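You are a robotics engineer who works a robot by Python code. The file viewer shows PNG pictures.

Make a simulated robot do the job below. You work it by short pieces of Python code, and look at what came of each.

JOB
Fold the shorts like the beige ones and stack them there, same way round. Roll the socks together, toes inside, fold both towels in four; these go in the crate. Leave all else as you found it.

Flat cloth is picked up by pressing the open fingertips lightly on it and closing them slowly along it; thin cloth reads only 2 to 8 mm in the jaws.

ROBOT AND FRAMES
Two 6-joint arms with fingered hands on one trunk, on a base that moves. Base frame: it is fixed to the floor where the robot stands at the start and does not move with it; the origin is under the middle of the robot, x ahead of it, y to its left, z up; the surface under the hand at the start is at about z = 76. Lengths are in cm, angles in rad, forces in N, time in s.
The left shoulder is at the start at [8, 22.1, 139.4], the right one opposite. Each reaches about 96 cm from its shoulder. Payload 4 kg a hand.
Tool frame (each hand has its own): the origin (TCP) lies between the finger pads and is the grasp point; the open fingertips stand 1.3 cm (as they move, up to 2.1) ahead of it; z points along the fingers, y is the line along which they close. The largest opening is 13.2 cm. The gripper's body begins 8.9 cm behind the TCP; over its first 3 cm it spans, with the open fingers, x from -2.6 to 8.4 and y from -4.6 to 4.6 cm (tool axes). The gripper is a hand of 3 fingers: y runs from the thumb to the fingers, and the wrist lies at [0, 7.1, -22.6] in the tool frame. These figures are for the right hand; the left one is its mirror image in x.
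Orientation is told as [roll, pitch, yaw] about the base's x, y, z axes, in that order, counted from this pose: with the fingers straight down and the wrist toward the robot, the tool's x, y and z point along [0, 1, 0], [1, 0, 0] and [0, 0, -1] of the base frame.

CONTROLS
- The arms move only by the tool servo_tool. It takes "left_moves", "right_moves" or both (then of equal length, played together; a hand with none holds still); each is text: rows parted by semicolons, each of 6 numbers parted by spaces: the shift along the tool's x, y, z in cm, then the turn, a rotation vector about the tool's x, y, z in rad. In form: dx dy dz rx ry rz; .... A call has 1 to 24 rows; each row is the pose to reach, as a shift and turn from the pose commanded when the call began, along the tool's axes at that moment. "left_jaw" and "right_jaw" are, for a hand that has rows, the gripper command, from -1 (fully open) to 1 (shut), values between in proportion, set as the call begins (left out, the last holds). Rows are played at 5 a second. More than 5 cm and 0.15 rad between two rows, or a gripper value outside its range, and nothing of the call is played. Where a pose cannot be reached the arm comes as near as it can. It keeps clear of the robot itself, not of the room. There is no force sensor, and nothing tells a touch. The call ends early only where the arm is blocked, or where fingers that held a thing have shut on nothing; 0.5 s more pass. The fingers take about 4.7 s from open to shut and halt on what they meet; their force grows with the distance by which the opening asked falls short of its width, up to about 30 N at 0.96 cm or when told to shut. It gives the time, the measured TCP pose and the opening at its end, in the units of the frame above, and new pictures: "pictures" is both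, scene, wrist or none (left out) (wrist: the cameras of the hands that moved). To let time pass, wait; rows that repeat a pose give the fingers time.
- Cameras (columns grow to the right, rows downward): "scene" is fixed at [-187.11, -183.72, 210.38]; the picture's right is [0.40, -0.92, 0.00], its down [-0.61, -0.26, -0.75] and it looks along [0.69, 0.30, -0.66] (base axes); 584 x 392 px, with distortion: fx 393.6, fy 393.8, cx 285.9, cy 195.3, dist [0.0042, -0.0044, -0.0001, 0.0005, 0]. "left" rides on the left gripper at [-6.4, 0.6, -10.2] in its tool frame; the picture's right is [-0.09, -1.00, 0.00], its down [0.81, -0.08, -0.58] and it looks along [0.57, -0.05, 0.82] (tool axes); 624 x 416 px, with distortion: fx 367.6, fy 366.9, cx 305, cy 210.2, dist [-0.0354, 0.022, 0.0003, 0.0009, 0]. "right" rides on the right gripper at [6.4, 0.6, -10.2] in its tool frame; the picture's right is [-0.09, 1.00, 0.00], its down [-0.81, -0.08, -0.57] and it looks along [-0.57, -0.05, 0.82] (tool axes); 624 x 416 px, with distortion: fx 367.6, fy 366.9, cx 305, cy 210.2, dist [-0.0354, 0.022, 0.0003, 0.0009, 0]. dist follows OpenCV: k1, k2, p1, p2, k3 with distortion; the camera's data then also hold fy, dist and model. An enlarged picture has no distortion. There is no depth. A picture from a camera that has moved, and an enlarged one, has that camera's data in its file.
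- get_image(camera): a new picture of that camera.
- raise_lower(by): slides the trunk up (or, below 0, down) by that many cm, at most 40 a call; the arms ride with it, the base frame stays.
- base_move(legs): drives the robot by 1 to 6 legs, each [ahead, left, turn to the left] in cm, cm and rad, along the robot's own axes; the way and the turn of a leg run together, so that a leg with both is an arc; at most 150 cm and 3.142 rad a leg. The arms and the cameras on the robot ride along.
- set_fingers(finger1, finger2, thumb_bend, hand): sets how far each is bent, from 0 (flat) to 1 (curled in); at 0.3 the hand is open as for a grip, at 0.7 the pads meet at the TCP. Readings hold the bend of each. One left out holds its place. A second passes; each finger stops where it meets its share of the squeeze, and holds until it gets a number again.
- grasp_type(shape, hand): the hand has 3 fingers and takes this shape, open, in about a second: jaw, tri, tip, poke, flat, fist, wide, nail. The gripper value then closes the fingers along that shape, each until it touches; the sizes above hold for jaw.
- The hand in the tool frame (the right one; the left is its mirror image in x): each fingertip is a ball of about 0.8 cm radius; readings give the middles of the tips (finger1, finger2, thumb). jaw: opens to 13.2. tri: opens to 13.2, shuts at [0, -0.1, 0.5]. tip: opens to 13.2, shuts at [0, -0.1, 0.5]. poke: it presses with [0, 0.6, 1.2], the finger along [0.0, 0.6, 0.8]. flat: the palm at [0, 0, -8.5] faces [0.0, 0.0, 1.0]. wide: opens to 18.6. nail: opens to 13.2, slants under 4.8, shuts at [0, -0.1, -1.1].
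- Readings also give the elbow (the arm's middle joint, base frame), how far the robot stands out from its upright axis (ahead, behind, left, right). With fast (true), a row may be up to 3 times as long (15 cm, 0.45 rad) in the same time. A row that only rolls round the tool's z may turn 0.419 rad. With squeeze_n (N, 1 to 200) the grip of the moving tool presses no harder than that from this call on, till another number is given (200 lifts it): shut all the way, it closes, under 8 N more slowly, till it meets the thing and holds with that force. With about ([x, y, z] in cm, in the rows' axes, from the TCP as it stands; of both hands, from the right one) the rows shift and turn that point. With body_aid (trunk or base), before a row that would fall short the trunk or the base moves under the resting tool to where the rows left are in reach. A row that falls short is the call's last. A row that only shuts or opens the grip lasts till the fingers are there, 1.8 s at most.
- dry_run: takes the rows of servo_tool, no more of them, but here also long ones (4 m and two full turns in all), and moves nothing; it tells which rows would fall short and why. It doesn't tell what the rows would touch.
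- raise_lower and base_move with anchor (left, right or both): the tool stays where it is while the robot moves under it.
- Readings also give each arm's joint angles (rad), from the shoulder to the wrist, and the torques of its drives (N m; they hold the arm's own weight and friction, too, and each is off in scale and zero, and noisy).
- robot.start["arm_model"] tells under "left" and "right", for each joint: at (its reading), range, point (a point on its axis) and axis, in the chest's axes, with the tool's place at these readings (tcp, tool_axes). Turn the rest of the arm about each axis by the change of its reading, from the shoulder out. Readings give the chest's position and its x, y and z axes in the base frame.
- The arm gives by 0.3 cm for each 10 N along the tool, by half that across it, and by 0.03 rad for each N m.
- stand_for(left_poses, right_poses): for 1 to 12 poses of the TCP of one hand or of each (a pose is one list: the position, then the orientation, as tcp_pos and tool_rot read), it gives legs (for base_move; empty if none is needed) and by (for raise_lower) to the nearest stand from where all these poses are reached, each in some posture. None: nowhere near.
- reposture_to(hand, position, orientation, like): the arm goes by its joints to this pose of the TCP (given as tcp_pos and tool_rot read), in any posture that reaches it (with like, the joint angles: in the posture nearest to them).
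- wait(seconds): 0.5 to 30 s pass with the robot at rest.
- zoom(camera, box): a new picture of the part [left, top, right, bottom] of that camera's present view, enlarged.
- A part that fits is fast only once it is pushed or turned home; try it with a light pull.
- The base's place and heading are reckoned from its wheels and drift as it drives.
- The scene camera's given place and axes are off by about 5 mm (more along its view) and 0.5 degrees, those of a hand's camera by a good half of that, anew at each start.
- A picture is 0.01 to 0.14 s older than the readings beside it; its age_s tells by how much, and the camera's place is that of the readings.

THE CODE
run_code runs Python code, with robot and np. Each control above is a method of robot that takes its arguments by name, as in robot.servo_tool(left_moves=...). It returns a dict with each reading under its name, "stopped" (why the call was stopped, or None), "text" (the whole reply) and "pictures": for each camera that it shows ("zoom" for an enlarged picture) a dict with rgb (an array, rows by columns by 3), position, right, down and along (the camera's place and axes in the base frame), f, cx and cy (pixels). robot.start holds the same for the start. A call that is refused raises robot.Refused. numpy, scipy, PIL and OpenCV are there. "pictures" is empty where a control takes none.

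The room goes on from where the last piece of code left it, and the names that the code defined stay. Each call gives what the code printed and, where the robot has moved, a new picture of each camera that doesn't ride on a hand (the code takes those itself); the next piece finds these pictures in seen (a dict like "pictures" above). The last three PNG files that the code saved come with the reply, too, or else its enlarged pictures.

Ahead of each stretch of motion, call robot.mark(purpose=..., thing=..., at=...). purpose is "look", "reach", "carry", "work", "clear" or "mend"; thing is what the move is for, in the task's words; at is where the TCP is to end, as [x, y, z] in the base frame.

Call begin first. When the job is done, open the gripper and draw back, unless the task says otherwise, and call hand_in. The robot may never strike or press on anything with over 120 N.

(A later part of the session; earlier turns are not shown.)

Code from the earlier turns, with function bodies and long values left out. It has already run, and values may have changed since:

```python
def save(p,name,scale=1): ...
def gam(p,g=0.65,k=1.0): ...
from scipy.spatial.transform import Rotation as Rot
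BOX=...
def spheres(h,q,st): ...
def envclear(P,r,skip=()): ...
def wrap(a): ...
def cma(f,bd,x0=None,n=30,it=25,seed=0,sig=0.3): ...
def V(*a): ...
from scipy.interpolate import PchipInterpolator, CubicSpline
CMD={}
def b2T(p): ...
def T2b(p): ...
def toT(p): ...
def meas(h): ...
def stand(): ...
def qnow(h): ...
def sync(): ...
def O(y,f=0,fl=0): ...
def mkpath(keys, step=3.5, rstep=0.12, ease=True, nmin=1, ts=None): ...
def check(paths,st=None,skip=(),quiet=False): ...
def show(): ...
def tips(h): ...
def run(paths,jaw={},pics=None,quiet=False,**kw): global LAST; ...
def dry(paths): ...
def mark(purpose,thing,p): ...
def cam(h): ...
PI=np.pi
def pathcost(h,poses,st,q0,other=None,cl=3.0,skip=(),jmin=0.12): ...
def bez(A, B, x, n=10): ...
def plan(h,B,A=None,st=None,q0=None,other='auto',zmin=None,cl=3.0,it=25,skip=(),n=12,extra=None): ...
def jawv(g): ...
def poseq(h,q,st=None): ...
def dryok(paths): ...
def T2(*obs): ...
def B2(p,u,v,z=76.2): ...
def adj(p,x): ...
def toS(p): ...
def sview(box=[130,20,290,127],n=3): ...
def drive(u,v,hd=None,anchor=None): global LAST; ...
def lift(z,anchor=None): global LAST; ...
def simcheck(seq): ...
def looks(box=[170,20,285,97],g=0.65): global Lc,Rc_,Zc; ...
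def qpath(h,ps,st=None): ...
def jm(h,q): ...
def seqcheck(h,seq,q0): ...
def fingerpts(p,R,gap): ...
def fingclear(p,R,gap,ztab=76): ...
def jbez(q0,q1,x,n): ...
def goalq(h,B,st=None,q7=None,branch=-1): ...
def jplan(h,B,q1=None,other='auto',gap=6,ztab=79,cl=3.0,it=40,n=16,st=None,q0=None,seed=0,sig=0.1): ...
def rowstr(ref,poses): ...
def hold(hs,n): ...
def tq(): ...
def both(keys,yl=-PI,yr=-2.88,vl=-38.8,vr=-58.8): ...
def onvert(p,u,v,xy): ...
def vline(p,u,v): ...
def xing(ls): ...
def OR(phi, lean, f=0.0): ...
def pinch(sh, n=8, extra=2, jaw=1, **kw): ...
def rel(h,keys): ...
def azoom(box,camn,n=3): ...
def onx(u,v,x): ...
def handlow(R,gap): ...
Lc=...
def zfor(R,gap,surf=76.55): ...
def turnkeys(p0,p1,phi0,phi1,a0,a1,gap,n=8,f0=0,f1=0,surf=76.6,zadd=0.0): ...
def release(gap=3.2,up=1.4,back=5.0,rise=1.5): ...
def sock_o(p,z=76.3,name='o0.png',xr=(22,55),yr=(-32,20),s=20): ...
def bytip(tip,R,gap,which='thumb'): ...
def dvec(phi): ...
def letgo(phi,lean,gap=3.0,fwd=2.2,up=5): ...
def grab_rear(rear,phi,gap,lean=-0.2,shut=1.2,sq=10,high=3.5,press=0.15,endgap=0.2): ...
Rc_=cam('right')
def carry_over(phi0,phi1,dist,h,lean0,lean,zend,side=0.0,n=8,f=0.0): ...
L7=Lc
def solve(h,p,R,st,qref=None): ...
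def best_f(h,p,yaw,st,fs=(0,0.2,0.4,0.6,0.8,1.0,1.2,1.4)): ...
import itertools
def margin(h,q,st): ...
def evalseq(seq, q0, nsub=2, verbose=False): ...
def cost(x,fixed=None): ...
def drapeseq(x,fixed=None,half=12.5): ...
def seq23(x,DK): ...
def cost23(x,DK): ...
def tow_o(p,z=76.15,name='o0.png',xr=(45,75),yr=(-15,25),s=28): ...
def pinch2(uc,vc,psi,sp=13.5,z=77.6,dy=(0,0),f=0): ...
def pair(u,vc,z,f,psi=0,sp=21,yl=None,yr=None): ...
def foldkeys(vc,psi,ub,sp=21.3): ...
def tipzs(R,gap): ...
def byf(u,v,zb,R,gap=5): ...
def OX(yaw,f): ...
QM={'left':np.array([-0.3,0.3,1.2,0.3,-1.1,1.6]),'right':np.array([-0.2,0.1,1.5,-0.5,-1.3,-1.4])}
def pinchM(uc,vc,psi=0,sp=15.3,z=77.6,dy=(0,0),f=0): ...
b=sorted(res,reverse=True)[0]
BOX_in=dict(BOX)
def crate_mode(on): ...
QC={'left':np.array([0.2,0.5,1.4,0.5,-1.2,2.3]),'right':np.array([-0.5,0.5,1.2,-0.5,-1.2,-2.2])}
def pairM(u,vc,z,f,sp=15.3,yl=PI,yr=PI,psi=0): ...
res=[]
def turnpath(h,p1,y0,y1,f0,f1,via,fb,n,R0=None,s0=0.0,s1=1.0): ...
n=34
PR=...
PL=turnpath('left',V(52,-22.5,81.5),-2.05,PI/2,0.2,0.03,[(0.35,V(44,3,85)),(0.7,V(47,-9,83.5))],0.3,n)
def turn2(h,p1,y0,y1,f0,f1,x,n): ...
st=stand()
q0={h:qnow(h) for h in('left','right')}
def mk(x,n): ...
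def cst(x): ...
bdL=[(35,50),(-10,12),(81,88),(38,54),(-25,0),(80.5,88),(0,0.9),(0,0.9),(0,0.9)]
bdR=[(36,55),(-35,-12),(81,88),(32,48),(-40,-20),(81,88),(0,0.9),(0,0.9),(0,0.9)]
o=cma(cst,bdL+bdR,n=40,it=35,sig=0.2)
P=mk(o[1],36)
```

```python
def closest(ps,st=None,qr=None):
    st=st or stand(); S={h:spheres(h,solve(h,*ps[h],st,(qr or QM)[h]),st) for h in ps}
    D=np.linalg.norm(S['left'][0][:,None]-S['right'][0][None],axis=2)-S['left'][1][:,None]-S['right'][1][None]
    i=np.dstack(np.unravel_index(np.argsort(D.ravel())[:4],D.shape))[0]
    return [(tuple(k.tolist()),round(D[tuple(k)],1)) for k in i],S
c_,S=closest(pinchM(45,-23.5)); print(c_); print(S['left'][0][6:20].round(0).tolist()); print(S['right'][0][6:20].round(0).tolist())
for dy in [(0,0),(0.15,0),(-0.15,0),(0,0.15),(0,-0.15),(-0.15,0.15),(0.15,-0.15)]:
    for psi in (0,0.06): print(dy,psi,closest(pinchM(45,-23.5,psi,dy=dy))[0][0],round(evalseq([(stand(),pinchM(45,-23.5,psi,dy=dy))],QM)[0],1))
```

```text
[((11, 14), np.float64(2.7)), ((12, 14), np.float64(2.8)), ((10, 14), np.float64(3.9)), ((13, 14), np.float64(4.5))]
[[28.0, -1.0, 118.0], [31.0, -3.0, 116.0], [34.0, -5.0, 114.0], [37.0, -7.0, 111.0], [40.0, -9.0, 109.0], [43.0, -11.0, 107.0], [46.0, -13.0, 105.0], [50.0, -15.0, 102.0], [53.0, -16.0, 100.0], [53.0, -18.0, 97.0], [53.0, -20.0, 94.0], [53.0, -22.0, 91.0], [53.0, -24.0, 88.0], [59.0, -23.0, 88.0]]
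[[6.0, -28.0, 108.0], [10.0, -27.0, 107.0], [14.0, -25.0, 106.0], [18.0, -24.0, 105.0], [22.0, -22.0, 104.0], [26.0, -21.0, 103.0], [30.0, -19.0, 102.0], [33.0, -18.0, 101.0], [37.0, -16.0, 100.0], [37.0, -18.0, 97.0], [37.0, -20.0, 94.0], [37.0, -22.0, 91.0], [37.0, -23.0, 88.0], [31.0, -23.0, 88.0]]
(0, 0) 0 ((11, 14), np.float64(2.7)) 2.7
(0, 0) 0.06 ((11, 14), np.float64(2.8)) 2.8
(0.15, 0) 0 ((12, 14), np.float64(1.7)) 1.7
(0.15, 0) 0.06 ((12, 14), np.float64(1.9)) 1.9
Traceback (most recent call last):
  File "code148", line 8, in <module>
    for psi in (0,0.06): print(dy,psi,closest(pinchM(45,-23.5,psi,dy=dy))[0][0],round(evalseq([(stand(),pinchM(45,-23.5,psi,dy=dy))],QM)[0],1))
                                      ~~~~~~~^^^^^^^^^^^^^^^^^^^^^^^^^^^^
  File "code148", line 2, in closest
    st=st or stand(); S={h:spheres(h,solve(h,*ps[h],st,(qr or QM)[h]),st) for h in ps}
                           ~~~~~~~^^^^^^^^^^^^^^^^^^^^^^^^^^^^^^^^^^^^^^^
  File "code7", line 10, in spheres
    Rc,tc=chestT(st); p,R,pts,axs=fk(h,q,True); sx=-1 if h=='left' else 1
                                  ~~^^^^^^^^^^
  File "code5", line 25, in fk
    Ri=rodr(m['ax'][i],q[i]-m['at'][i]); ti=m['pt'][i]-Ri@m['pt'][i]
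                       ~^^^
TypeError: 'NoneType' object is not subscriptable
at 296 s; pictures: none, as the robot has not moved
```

```python
x=o[1].copy(); x[11]+=1.2; x[14]+=1.8
def mk(x,n): return {'left':turn2('left',V(52.2,-23.2,79.9),-2.05,PI/2,0.2,0.0,x[:9],n),'right':turn2('right',V(36.4,-24,80.4),-2.6,PI/2,0.25,0.05,x[9:],n)}
P=mk(x,38); check(P)
if dryok(P):
    mark('reach','purple towel',V(52.2,-23.2,79.9)); run(P,jaw={'left':jawv(6.5),'right':jawv(6.5)})
looks([165,55,235,100]); tow_o(Lc,76.5,name='o0.png',xr=(30,62),yr=(-42,-5),s=28); tow_o(Rc_,76.5,name='o1.png',xr=(30,62),yr=(-42,-5),s=28)
```

```text
n 38 {'left': "jm 0.22@15 env (1.9, ('shelf', 13))@37 dq 0.22 qend [-0.41, 0.57, 0.73, 0.71, -1.01, 1.82]", 'right': "jm 0.15@24 env (3.3, ('shelf', 14))@12 dq 0.12 qend [-0.51, 0.03, 1.51, -0.67, -1.75, -1.24]"} armarm 2.7@37
left [ 52.18 -23.32  79.96] err [-0.02 -0.12  0.06] [-0.002  0.    -0.002] gap 6.45 tipsZ [78.58 78.59 78.76]
right [ 36.48 -23.9   80.42] err [0.08 0.1  0.02] [ 0.002 -0.002  0.   ] gap 6.42 tipsZ [79.1  79.16 79.24]
stand [ -6.11   -8.134  -0.144 144.98 ] t 306.0 stopped None
at 306 s; pictures: scene, z.png, o0.png, o1.png
```

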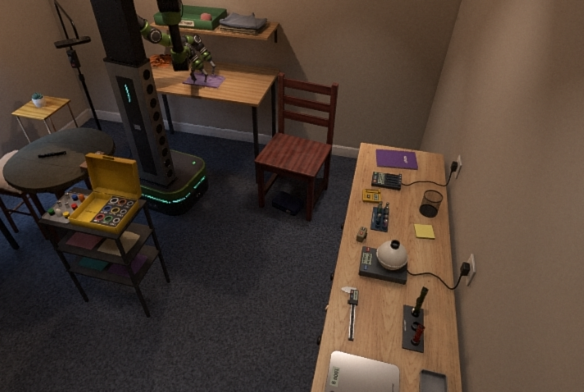

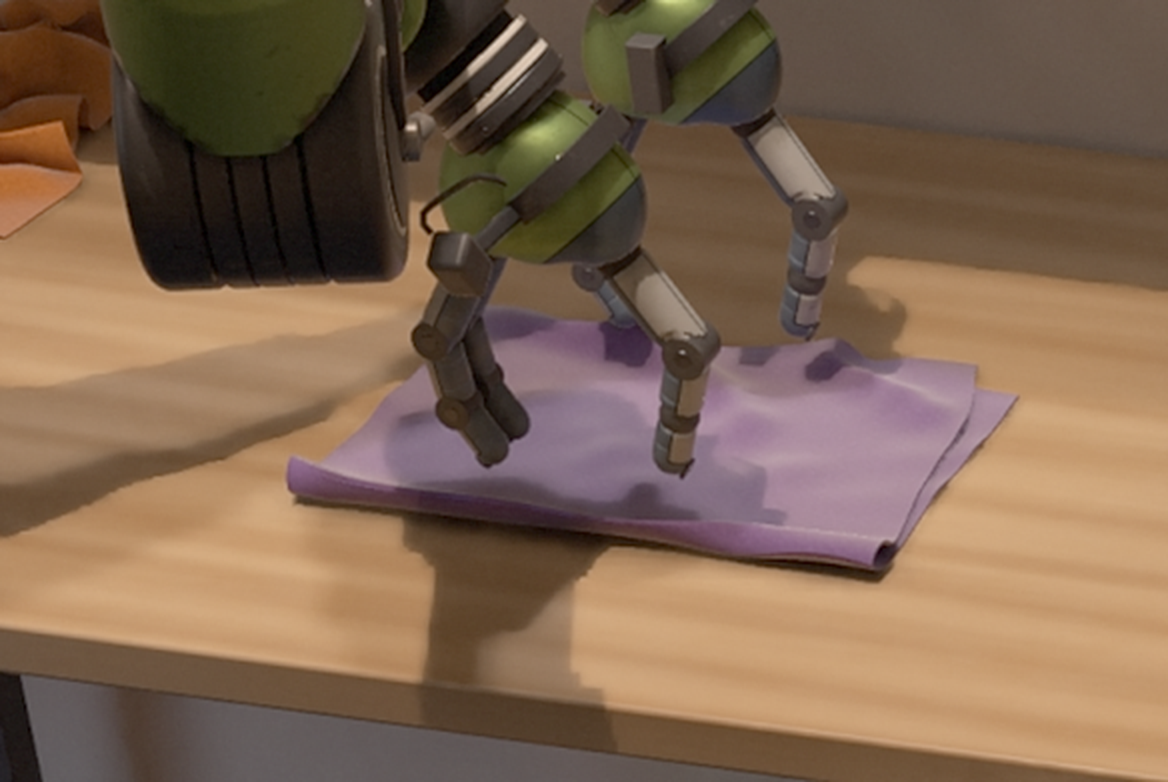

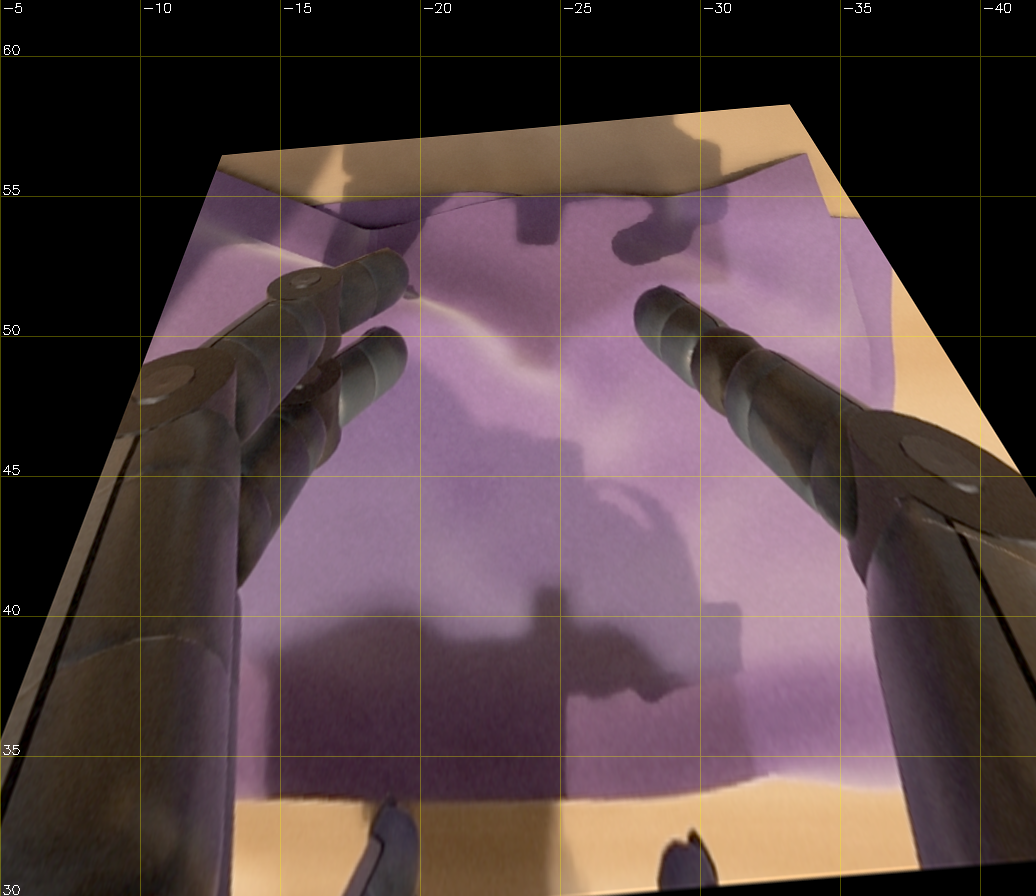

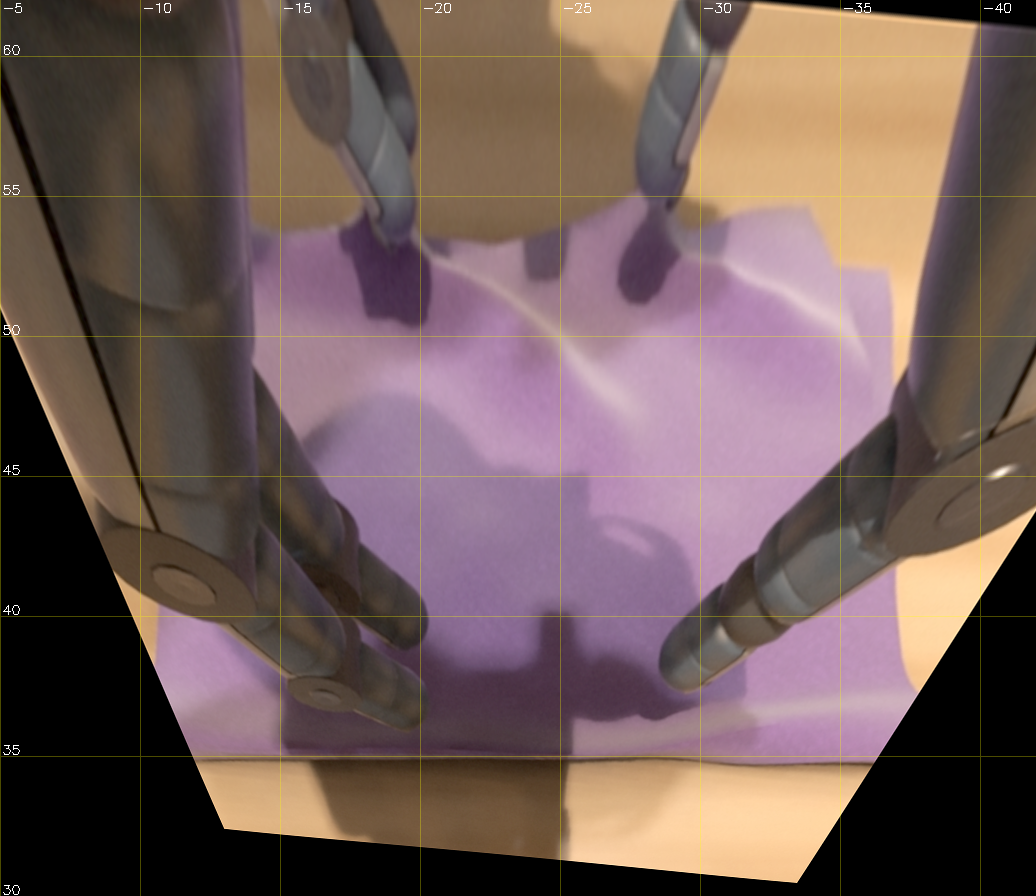

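```python
K={'left':[(V(52.3,-23.3,77.52),O(PI/2,0,0.012))],'right':[(V(37.4,-23.8,77.5),O(PI/2,0,0.012))]}
P=mkpath(K,step=0.8,nmin=4); check(P)
if dryok(P):
    mark('reach','purple towel',K['left'][0][0]); run(P)
    print(tips('left').round(2),tips('right').round(2))
    run(hold(['left','right'],4),jaw={'left':0.97,'right':0.97},squeeze_n=14)
looks([165,55,235,100]); save(gam(Lc,0.6),'l.png',2); save(gam(Rc_,0.6),'r.png',2)
```

```text
n 4 {'left': "jm 0.47@3 env (2.3, ('shelf', 13))@0 dq 0.07 qend [-0.41, 0.65, 0.51, 0.76, -0.91, 1.72]", 'right': "jm 0.27@0 env (8.9, ('table', 18))@3 dq 0.05 qend [-0.5, 0.1, 1.34, -0.64, -1.69, -1.22]"} armarm 2.5@1
left [ 52.26 -23.4   77.65] err [-0.04 -0.1   0.13] [-0.003 -0.002 -0.004] gap 6.47 tipsZ [76.32 76.32 76.42]
right [ 37.48 -23.74  77.57] err [0.08 0.06 0.07] [ 0.002 -0.    -0.002] gap 6.45 tipsZ [76.36 76.3  76.41]
stand [ -6.12   -8.133  -0.144 144.99 ] t 307.4 stopped None
[[ 53.46 -19.42  77.12]
 [ 50.97 -19.4   77.12]
 [ 52.2  -27.55  77.22]] [[ 36.32 -19.73  77.16]
 [ 38.65 -19.72  77.1 ]
 [ 37.46 -27.93  77.21]]
left [ 52.23 -23.42  77.7 ] err [-0.07 -0.12  0.18] [-0.002 -0.002 -0.004] gap 0.0 tipsZ [76.4  76.42 76.49]
right [ 37.55 -23.69  77.69] err [0.15 0.11 0.19] [ 0.004 -0.002  0.   ] gap 0.13 tipsZ [76.25 76.45 76.48]
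stand [ -6.149  -8.128  -0.144 144.99 ] t 311.4 stopped None
at 311 s; pictures: scene, z.png, l.png, r.png
```

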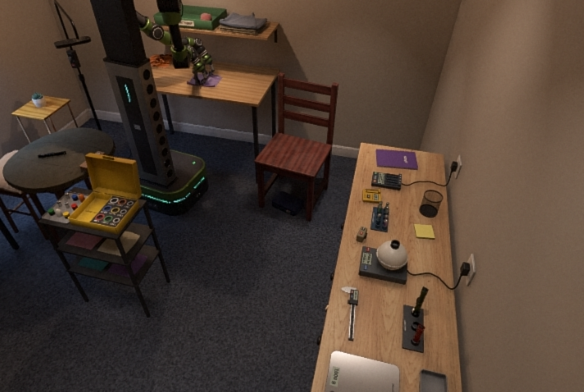

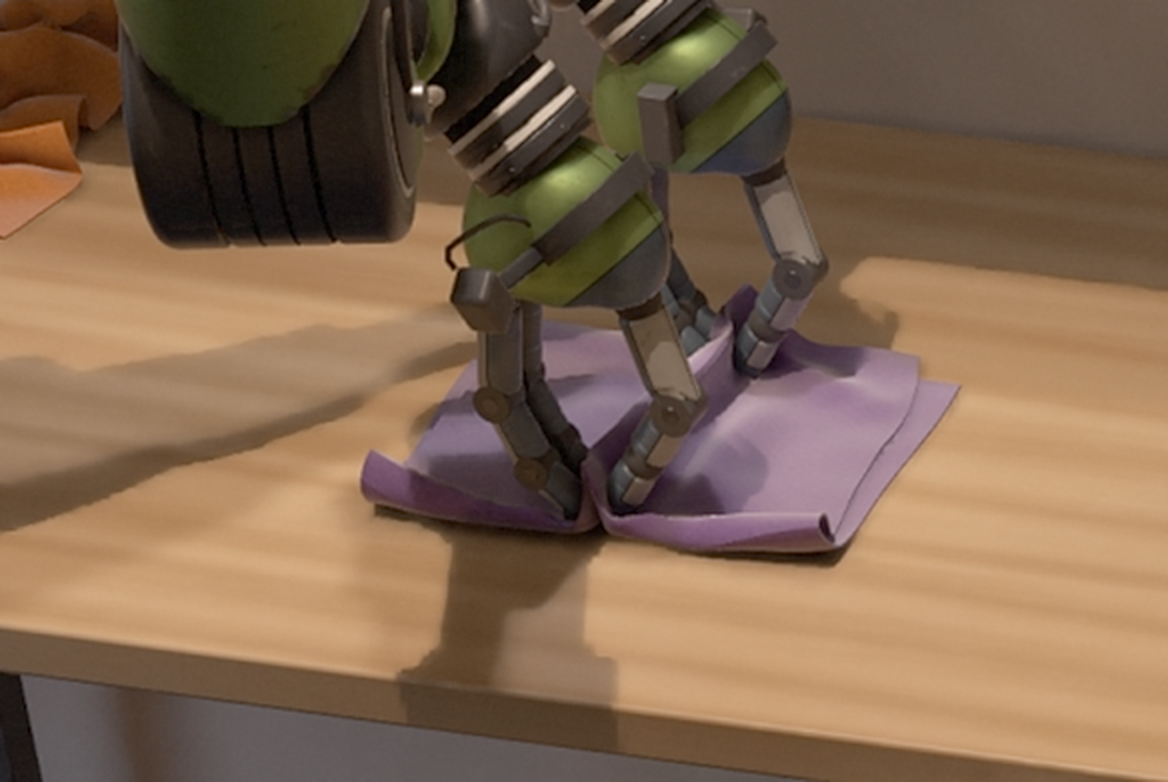

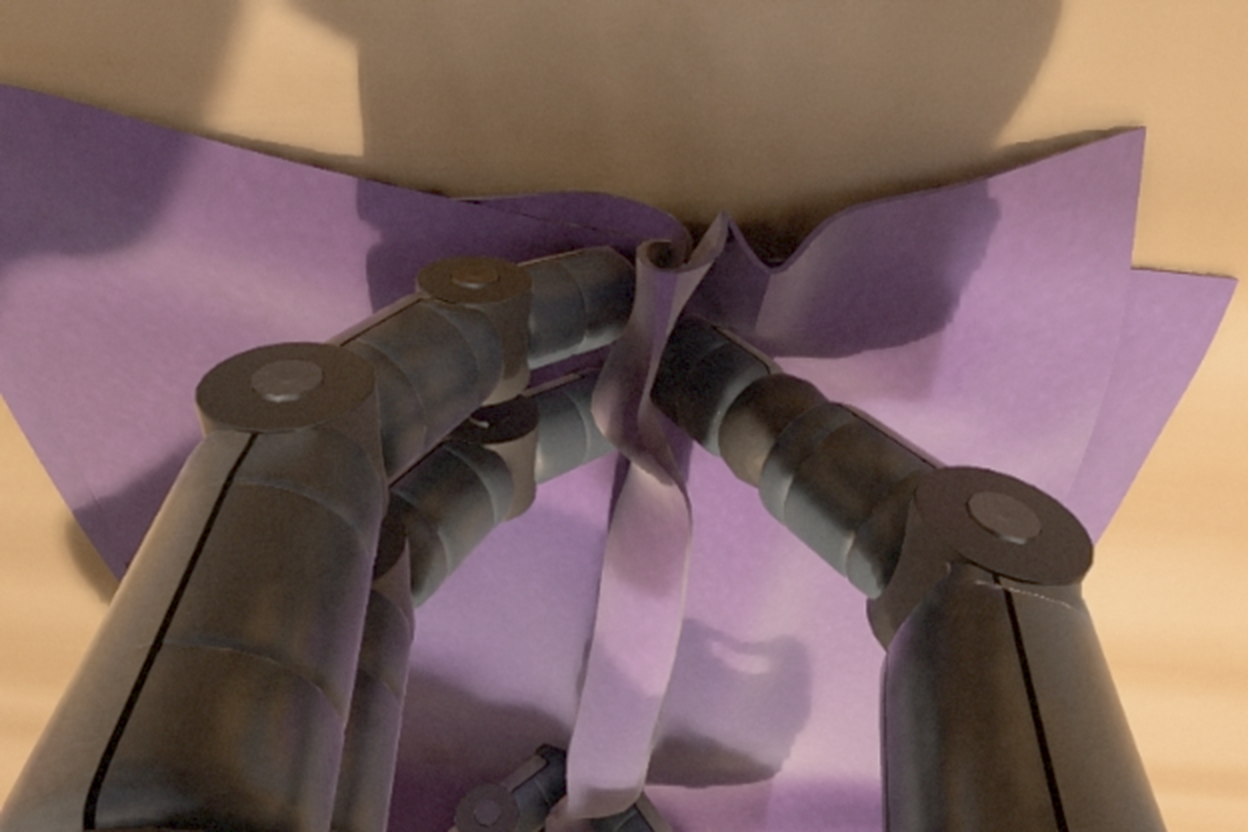

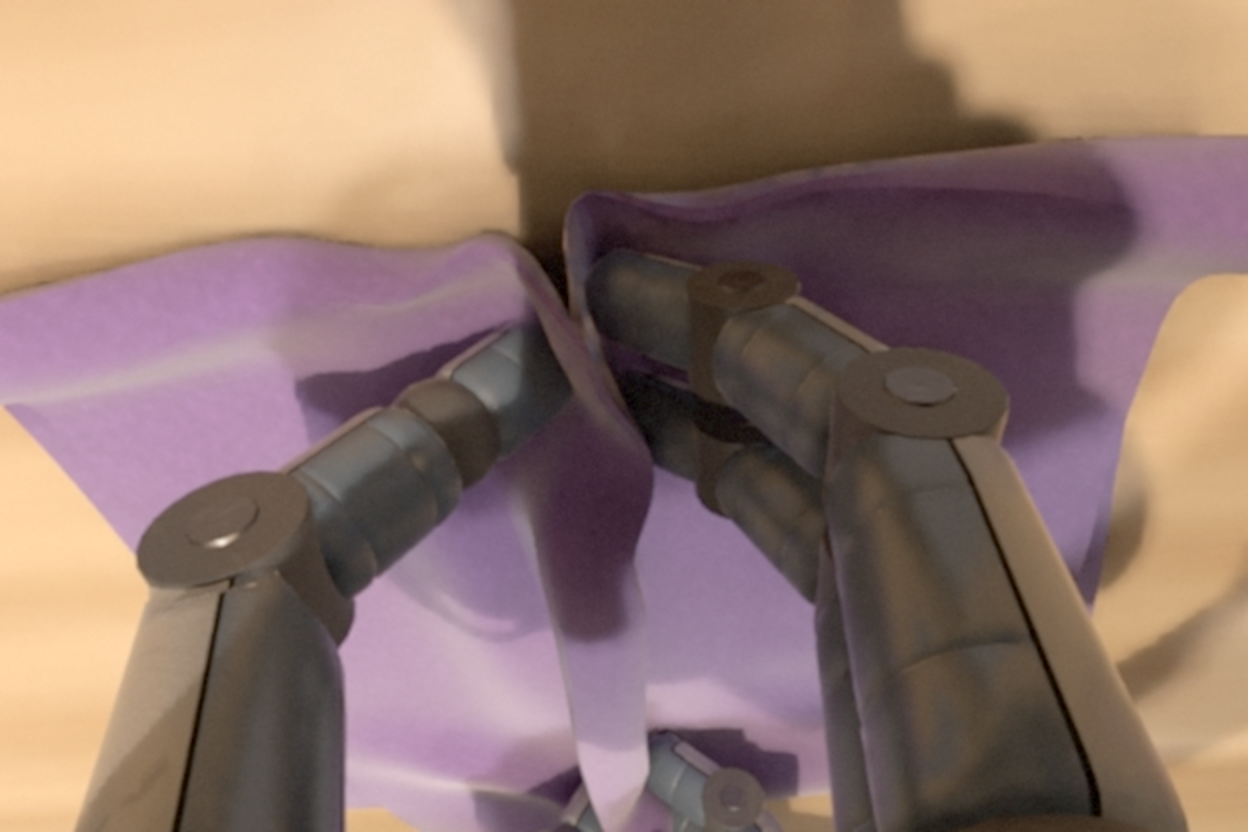

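```python
print('crate left-front rim',B2(L7,725,722,117.4),'bottom',B2(L7,272,795,111.2))
crate_mode(True); BOX['shelf']=([50.9,-72.2,109.1],[83,19,109.2])
CK=[(48,133,0.7),(62,133,0.7),(77,126,0.7),(72,119,0.75),(67.5,113.8,0.8)]
st=(-6.2,-26,0.1,157); evalseq([(st,pairM(u,-1,z,f,14.9,yl=3.0,yr=3.1)) for u,z,f in CK],QC,nsub=1,verbose=True)
for bu,bv,hd in [(-6.2,-8,-0.144),(0,-8,-0.144),(-3,-14,0),(-3,-20,0),(-3,-20,0.2),(-3,-26,0.2)]:
  for vc in (0,-4):
    r=[]
    for yl in (3.14,2.95,2.75):
        w,t,_=evalseq([((bu,bv,hd,157),pairM(u,vc,z,f,14.9,yl=yl,yr=3.14)) for u,z,f in CK],QC,nsub=1); r.append((round(w,1),round(float(t),1)))
    print(bu,bv,hd,vc,r)
crate_mode(False)
```

```text
crate left-front rim [ 31.   31.2 117.4] bottom [ 53.3 -33.1 111.2]
[ 48.   6. 133.] 2.8 {'left': (0.14, (17.8, ('lampA', 6)), [0.3, 0.1, 2.4, 0.5, -1.2, 2.8]), 'right': (0.57, (18.7, ('crF', 20)), [-0.9, 0.4, 1.9, -1.1, -1.3, -2.4]), 'aa': 5.7}
[ 62.   6. 133.] 4.5 {'left': (0.22, (15.8, ('crF', 20)), [0.1, 0.4, 2.0, 0.4, -1.0, 2.8]), 'right': (0.61, (15.8, ('crF', 20)), [-0.7, 0.6, 1.6, -0.9, -1.1, -2.4]), 'aa': 5.7}
[ 77.   6. 126.] 4.2 {'left': (0.39, (4.2, ('wall', 21)), [0.1, 0.6, 1.3, 0.5, -0.6, 2.6]), 'right': (0.83, (4.2, ('wall', 21)), [-0.5, 0.9, 0.9, -1.1, -0.7, -2.0]), 'aa': 5.7}
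[ 72.   6. 119.] 4.9 {'left': (0.56, (4.9, ('crL', 20)), [0.1, 0.4, 1.4, 0.6, -0.5, 2.4]), 'right': (0.95, (8.1, ('crF', 16)), [-0.6, 0.7, 1.0, -1.3, -0.8, -1.8]), 'aa': 5.7}
[ 68.   6. 114.] 1.0 {'left': (0.83, (1.1, ('crF', 17)), [0.1, 0.3, 1.5, 0.9, -0.4, 2.2]), 'right': (1.0, (1.0, ('crF', 17)), [-0.6, 0.6, 1.0, -1.4, -0.8, -1.7]), 'aa': 5.7}
-6.2 -8 -0.144 0 [(-10.3, 53.2), (-1.1, 17.6), (-1.1, 8.5)]
-6.2 -8 -0.144 -4 [(-15.1, 66.4), (-4.0, 31.2), (-0.7, 8.2)]
0 -8 -0.144 0 [(-11.0, 55.0), (-4.2, 22.4), (-4.3, 12.3)]
0 -8 -0.144 -4 [(-15.8, 68.7), (-5.5, 35.4), (-3.8, 11.9)]
-3 -14 0 0 [(-3.7, 36.1), (-1.3, 11.1), (-1.2, 8.6)]
-3 -14 0 -4 [(-9.5, 51.0), (-1.2, 16.7), (-1.2, 8.2)]
-3 -20 0 0 [(-1.0, 19.0), (-0.8, 7.8), (-0.5, 7.9)]
-3 -20 0 -4 [(-2.2, 28.4), (-1.2, 9.7), (-1.0, 8.0)]
-3 -20 0.2 0 [(-1.2, 20.7), (1.0, 5.8), (1.0, 5.6)]
-3 -20 0.2 -4 [(-2.7, 33.0), (1.0, 7.5), (1.0, 5.6)]
-3 -26 0.2 0 [(0.8, 9.5), (1.0, 4.5), (1.0, 4.4)]
-3 -26 0.2 -4 [(-0.4, 16.1), (1.0, 5.2), (1.0, 4.9)]
at 311 s; pictures: none, as the robot has not moved
```

```python
def lineM(c,psi,f,sp=14.9,dyl=0,dyr=0):
    a=V(np.cos(psi),np.sin(psi),0); c=np.array(c,float)
    return {'left':(c+a*sp/2,O(PI/2+psi+dyl,f)),'right':(c-a*sp/2,O(PI/2+psi+dyr,f))}
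ks=[lineM((43.8,-23.5,79.5),0.03,0.06),lineM((41,-23.2,84),0.06,0.17),lineM((38.5,-22,90),0.2,0.27),lineM((37,-18,94.5),0.65,0.35,dyl=-0.05)]
P=mkpath({h:[k[h] for k in ks] for h in ks[0]},step=2.0,rstep=0.09,ts=[1.2,3.4,6,10]); check(P); print(dryok(P))
st=stand(); q0={h:qnow(h) for h in P}
evalseq([(st,{h:P[h][i] for h in P}) for i in range(len(P['left']))],q0,nsub=1,verbose=True);
```

```text
n 15 {'left': "jm 0.30@14 env (1.9, ('shelf', 14))@3 dq 0.14 qend [-0.51, -0.11, 2.0, 0.07, -0.95, 2.7]", 'right': "jm 0.24@7 env (9.6, ('table', 18))@0 dq 0.09 qend [-0.75, -0.34, 2.19, -0.89, -1.52, -1.62]"} armarm 1.3@3
True
[ 52. -23.  78.] 2.0 {'left': (0.63, (3.5, ('shelf', 13)), [-0.4, 0.6, 0.7, 0.7, -0.9, 1.8]), 'right': (0.31, (9.6, ('table', 18)), [-0.5, 0.1, 1.4, -0.7, -1.7, -1.2]), 'aa': 2.0}
[ 51. -23.  79.] 1.6 {'left': (0.77, (3.0, ('shelf', 14)), [-0.4, 0.5, 0.8, 0.7, -1.0, 1.8]), 'right': (0.3, (10.5, ('table', 18)), [-0.5, 0.0, 1.5, -0.7, -1.7, -1.2]), 'aa': 1.6}
[ 51. -23.  80.] 1.4 {'left': (0.91, (2.3, ('shelf', 14)), [-0.4, 0.4, 0.9, 0.6, -1.0, 1.9]), 'right': (0.29, (11.6, ('table', 18)), [-0.5, 0.0, 1.5, -0.7, -1.7, -1.2]), 'aa': 1.4}
[ 50. -23.  82.] 1.3 {'left': (1.0, (1.9, ('shelf', 14)), [-0.5, 0.4, 1.1, 0.6, -1.0, 2.0]), 'right': (0.28, (12.9, ('table', 18)), [-0.6, -0.0, 1.6, -0.7, -1.7, -1.2]), 'aa': 1.3}
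[ 49. -23.  83.] 1.5 {'left': (0.98, (2.3, ('shelf', 14)), [-0.5, 0.3, 1.2, 0.5, -1.0, 2.0]), 'right': (0.26, (14.4, ('table', 18)), [-0.6, -0.1, 1.7, -0.7, -1.7, -1.2]), 'aa': 1.5}
[ 48. -23.  85.] 1.8 {'left': (0.91, (3.4, ('shelf', 14)), [-0.5, 0.3, 1.3, 0.5, -1.0, 2.1]), 'right': (0.25, (16.1, ('table', 18)), [-0.6, -0.1, 1.8, -0.7, -1.8, -1.2]), 'aa': 1.8}
[ 47. -22.  87.] 2.5 {'left': (0.84, (5.0, ('shelf', 14)), [-0.5, 0.2, 1.5, 0.4, -1.0, 2.2]), 'right': (0.24, (18.1, ('table', 18)), [-0.6, -0.2, 1.9, -0.8, -1.8, -1.3]), 'aa': 2.5}
[ 46. -21.  89.] 3.1 {'left': (0.76, (5.7, ('shelf', 19)), [-0.5, 0.1, 1.6, 0.4, -1.1, 2.2]), 'right': (0.24, (19.6, ('shelf', 18)), [-0.7, -0.2, 2.0, -0.8, -1.8, -1.3]), 'aa': 3.1}
[ 46. -20.  90.] 3.5 {'left': (0.7, (4.5, ('shelf', 19)), [-0.5, 0.1, 1.7, 0.3, -1.1, 2.3]), 'right': (0.26, (19.6, ('shelf', 18)), [-0.7, -0.2, 2.0, -0.8, -1.7, -1.3]), 'aa': 3.5}
[ 45. -19.  91.] 3.9 {'left': (0.61, (3.9, ('shelf', 19)), [-0.5, 0.1, 1.8, 0.3, -1.0, 2.4]), 'right': (0.3, (19.4, ('shelf', 18)), [-0.7, -0.3, 2.1, -0.8, -1.7, -1.4]), 'aa': 3.9}
[ 44. -18.  92.] 3.7 {'left': (0.52, (3.7, ('shelf', 19)), [-0.5, 0.0, 1.8, 0.2, -1.0, 2.5]), 'right': (0.34, (19.3, ('shelf', 18)), [-0.7, -0.3, 2.1, -0.9, -1.7, -1.5]), 'aa': 4.5}
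[ 44. -17.  93.] 3.8 {'left': (0.45, (3.8, ('shelf', 19)), [-0.5, -0.0, 1.9, 0.2, -1.0, 2.5]), 'right': (0.38, (19.2, ('shelf', 18)), [-0.7, -0.3, 2.1, -0.9, -1.6, -1.5]), 'aa': 5.0}
[ 44. -16.  94.] 4.1 {'left': (0.39, (4.1, ('shelf', 19)), [-0.5, -0.1, 1.9, 0.1, -1.0, 2.6]), 'right': (0.4, (19.2, ('shelf', 18)), [-0.7, -0.3, 2.2, -0.9, -1.6, -1.6]), 'aa': 5.1}
[ 43. -14.  94.] 4.5 {'left': (0.34, (4.5, ('shelf', 19)), [-0.5, -0.1, 2.0, 0.1, -1.0, 2.7]), 'right': (0.39, (19.3, ('shelf', 18)), [-0.7, -0.3, 2.2, -0.9, -1.6, -1.6]), 'aa': 5.4}
[ 43. -13.  95.] 5.0 {'left': (0.3, (5.0, ('shelf', 19)), [-0.5, -0.1, 2.0, 0.1, -1.0, 2.7]), 'right': (0.38, (19.3, ('shelf', 18)), [-0.8, -0.3, 2.2, -0.9, -1.5, -1.6]), 'aa': 5.7}
at 311 s; pictures: scene
```

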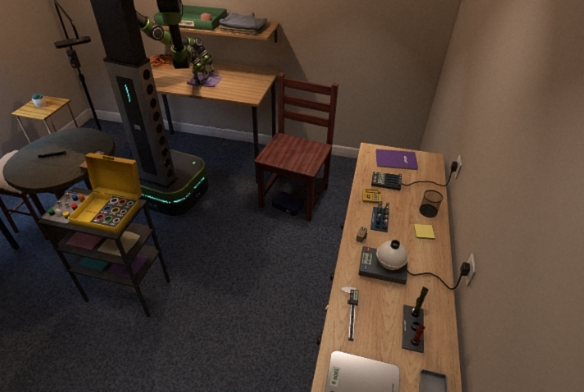

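```python
def lineM(c,psi,f,sp=14.9,dyl=0,dyr=0,lr=0):
    a=V(np.cos(psi),np.sin(psi),0); c=np.array(c,float)
    return {'left':(c+a*sp/2,O(PI/2+psi+dyl,f)),'right':(c-a*sp/2,Rot.from_rotvec(a*lr).as_matrix()@O(PI/2+psi+dyr,f))}
ks=[lineM((43.5,-23.5,79.3),0.06,0.08,lr=0.08),lineM((40.6,-23.2,83.6),0.12,0.2,lr=0.15),lineM((38.2,-22,90),0.27,0.28,lr=0.12),lineM((36.5,-18,94.5),0.7,0.35,dyl=-0.05)]
P=mkpath({h:[k[h] for k in ks] for h in ks[0]},step=2.0,rstep=0.09,ts=[1.4,3.6,6.2,10]); check(P)
if dryok(P):
    mark('work','purple towel',ks[-1]['left'][0]); run(P)
looks([165,40,235,100]); save(gam(Lc,0.6),'l.png',2); save(gam(Rc_,0.6),'r.png',2)
```

```text
n 16 {'left': "jm 0.22@15 env (3.0, ('shelf', 14))@3 dq 0.14 qend [-0.53, -0.14, 2.02, 0.01, -0.94, 2.78]", 'right': "jm 0.33@0 env (9.3, ('table', 18))@0 dq 0.09 qend [-0.75, -0.36, 2.2, -0.89, -1.48, -1.65]"} armarm 2.4@0
left [ 42.14 -13.26  94.59] err [-0.06 -0.06  0.09] [ 0.002 -0.001 -0.   ] gap 0.0 tipsZ [93.54 92.93 93.59]
right [ 30.82 -22.77  94.47] err [ 0.02  0.02 -0.03] [ 0.004 -0.005 -0.001] gap 0.1 tipsZ [92.61 93.37 93.57]
stand [ -6.337  -8.1    -0.144 144.98 ] t 315.1 stopped None
at 316 s; pictures: scene, z.png, l.png, r.png
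```

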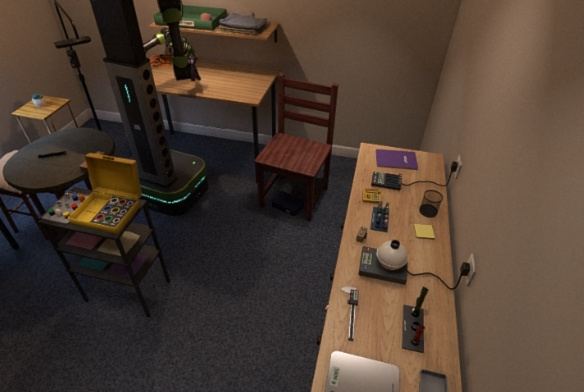

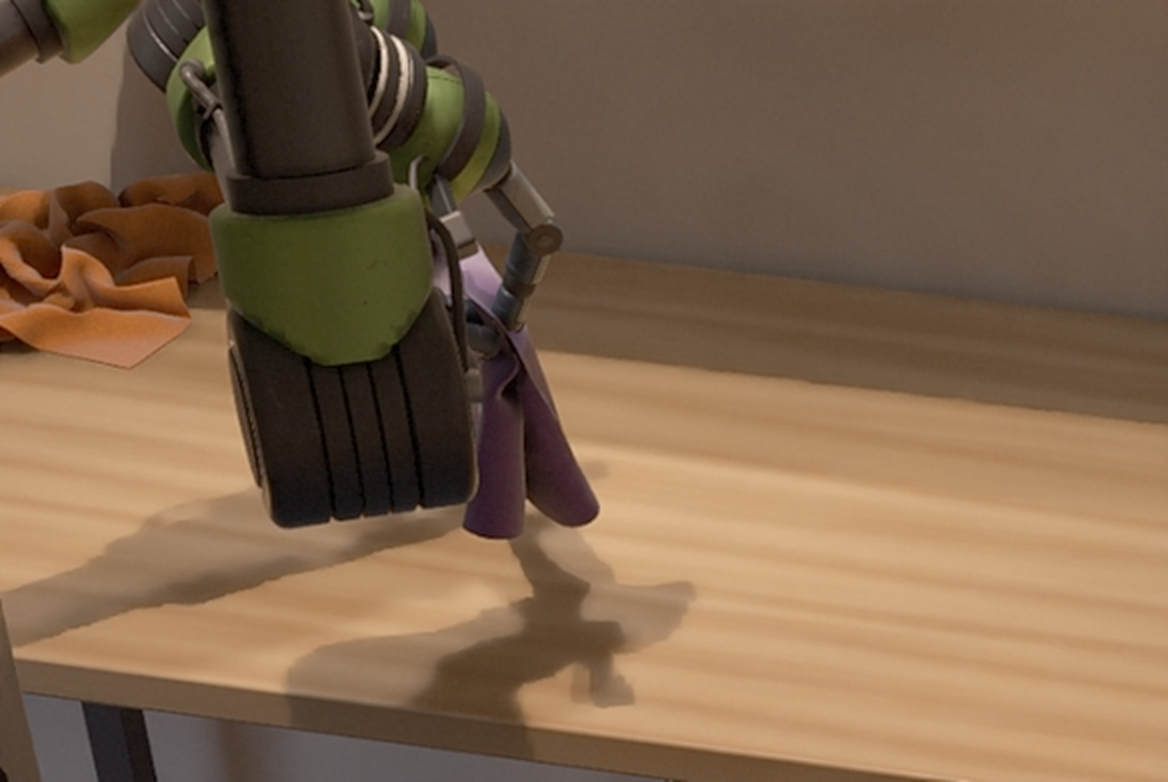

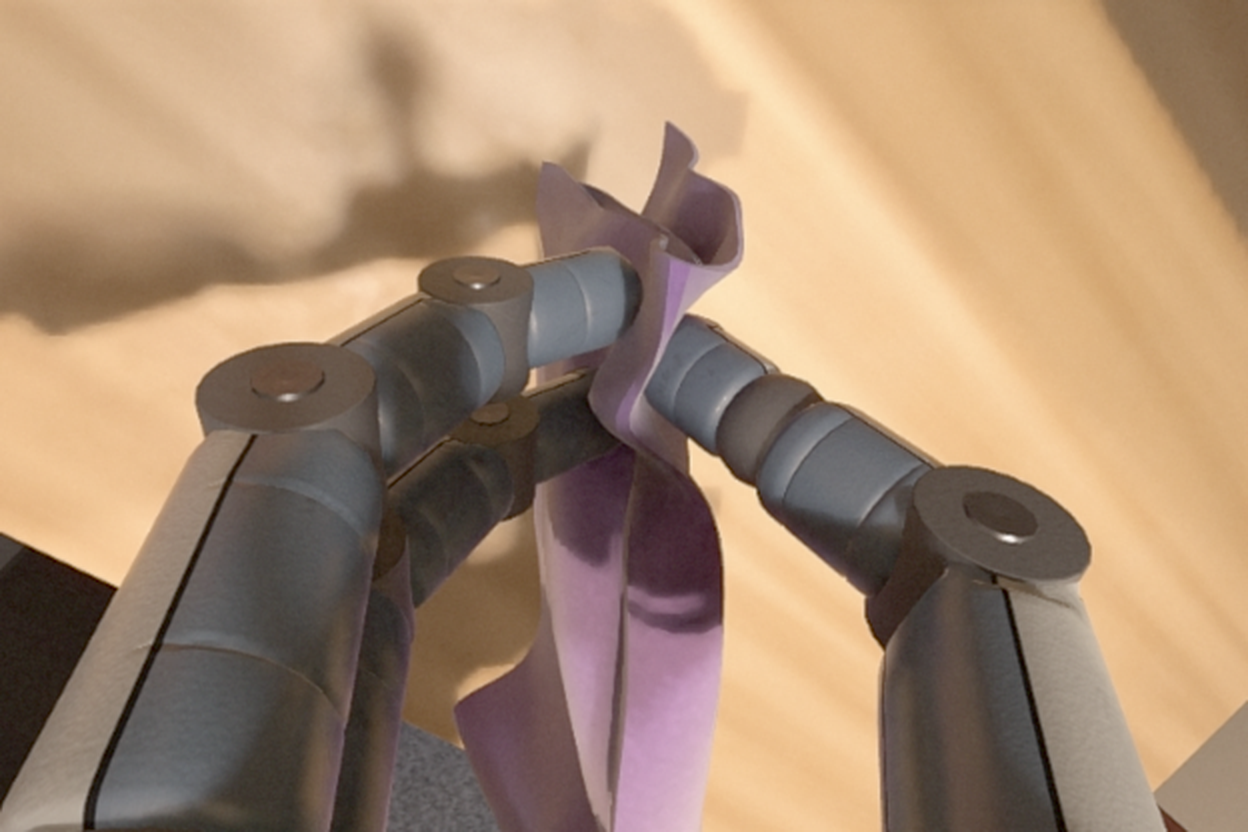

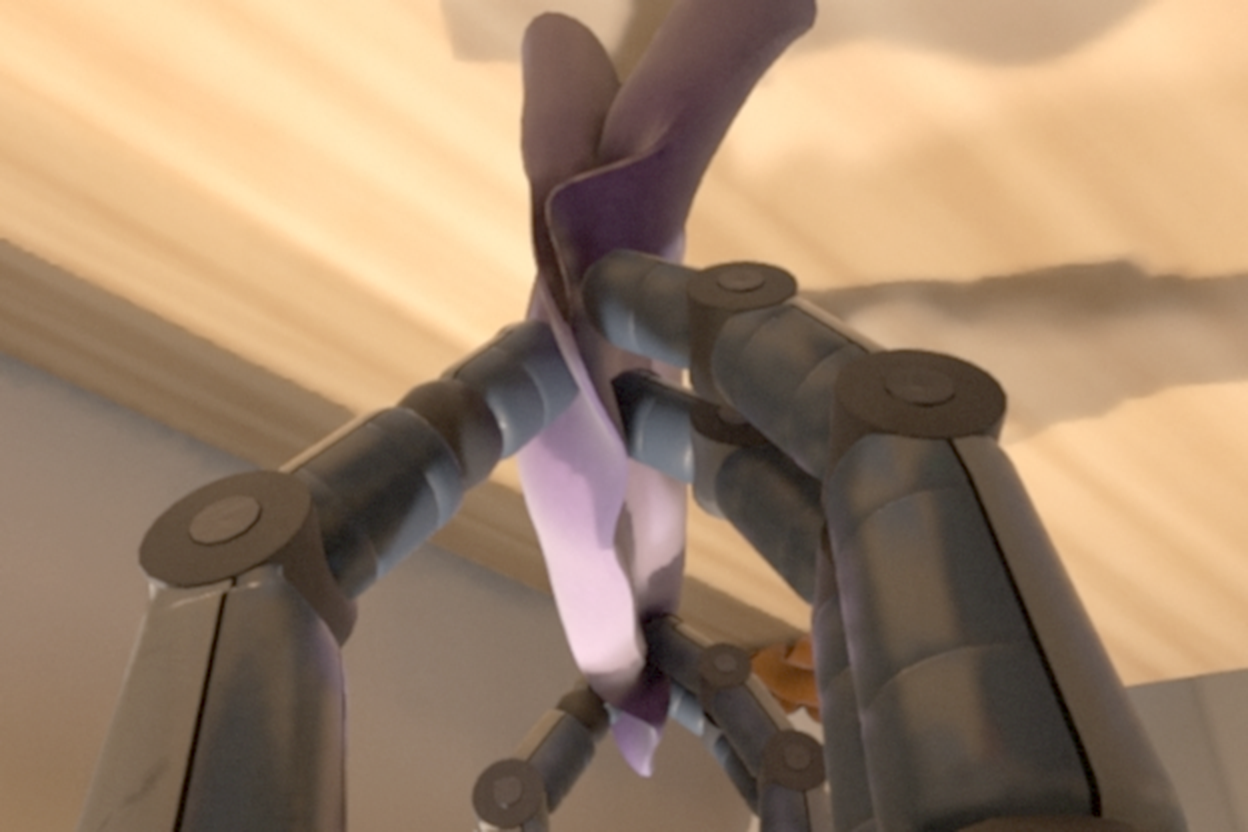

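```python
st=np.array(stand()); tgt=np.array([-6.3,-26,0.17,157])
def ridecheck(stands):
    for s_ in stands: print(np.round(s_,1),[envclear(*spheres(h,qnow(h),s_)) for h in('left','right')])
a=st.copy(); a[3]=151; b=st.copy(); b[3]=157
ridecheck([st,a,b,(b+tgt)/2,tgt])
```

```text
[ -6.3  -8.1  -0.1 145. ] [(6.0, ('shelf', 19)), (19.6, ('shelf', 21))]
[ -6.3  -8.1  -0.1 151. ] [(5.1, ('lampB', 6)), (18.1, ('shelf', 21))]
[ -6.3  -8.1  -0.1 157. ] [(4.8, ('lampB', 6)), (18.1, ('shelf', 21))]
[ -6.3 -17.    0.  157. ] [(6.3, ('shelf', 21)), (15.9, ('shelf', 21))]
[ -6.3 -26.    0.2 157. ] [(6.9, ('shelf', 21)), (14.6, ('shelf', 21))]
at 316 s; pictures: none, as the robot has not moved
```

```python
mark('carry','purple towel',V(43,-16,106.5))
lift(157); drive(-6.3,-26,0.17)
looks([150,10,255,80]); save(gam(Lc,0.6),'l.png',2); save(gam(Rc_,0.6),'r.png',2)
d=CMD['left'][0]-CMD['right'][0]; print(np.arctan2(d[1],d[0]),np.linalg.norm(d))
```

```text
left [ 42.24 -13.26 106.54] err [0. 0. 0.] [0. 0. 0.] gap 0.0 tipsZ [105.48 104.88 105.55]
right [ 30.87 -22.74 106.47] err [0. 0. 0.] [0. 0. 0.] gap 0.1 tipsZ [104.61 105.37 105.57]
stand [ -6.278  -8.109  -0.144 156.98 ] t 318.6 stopped None
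left [ 44.26 -16.15 106.6 ] err [0. 0. 0.] [0. 0. 0.] gap 0.0 tipsZ [105.54 104.94 105.6 ]
right [ 36.4  -28.66 106.46] err [0. 0. 0.] [0. 0. 0.] gap 0.1 tipsZ [104.61 105.35 105.56]
stand [ -3.446 -26.178   0.168 156.98 ] t 321.0 stopped None
1.009859094955939 14.770280972276726
at 322 s; pictures: scene, z.png, l.png, r.png
```

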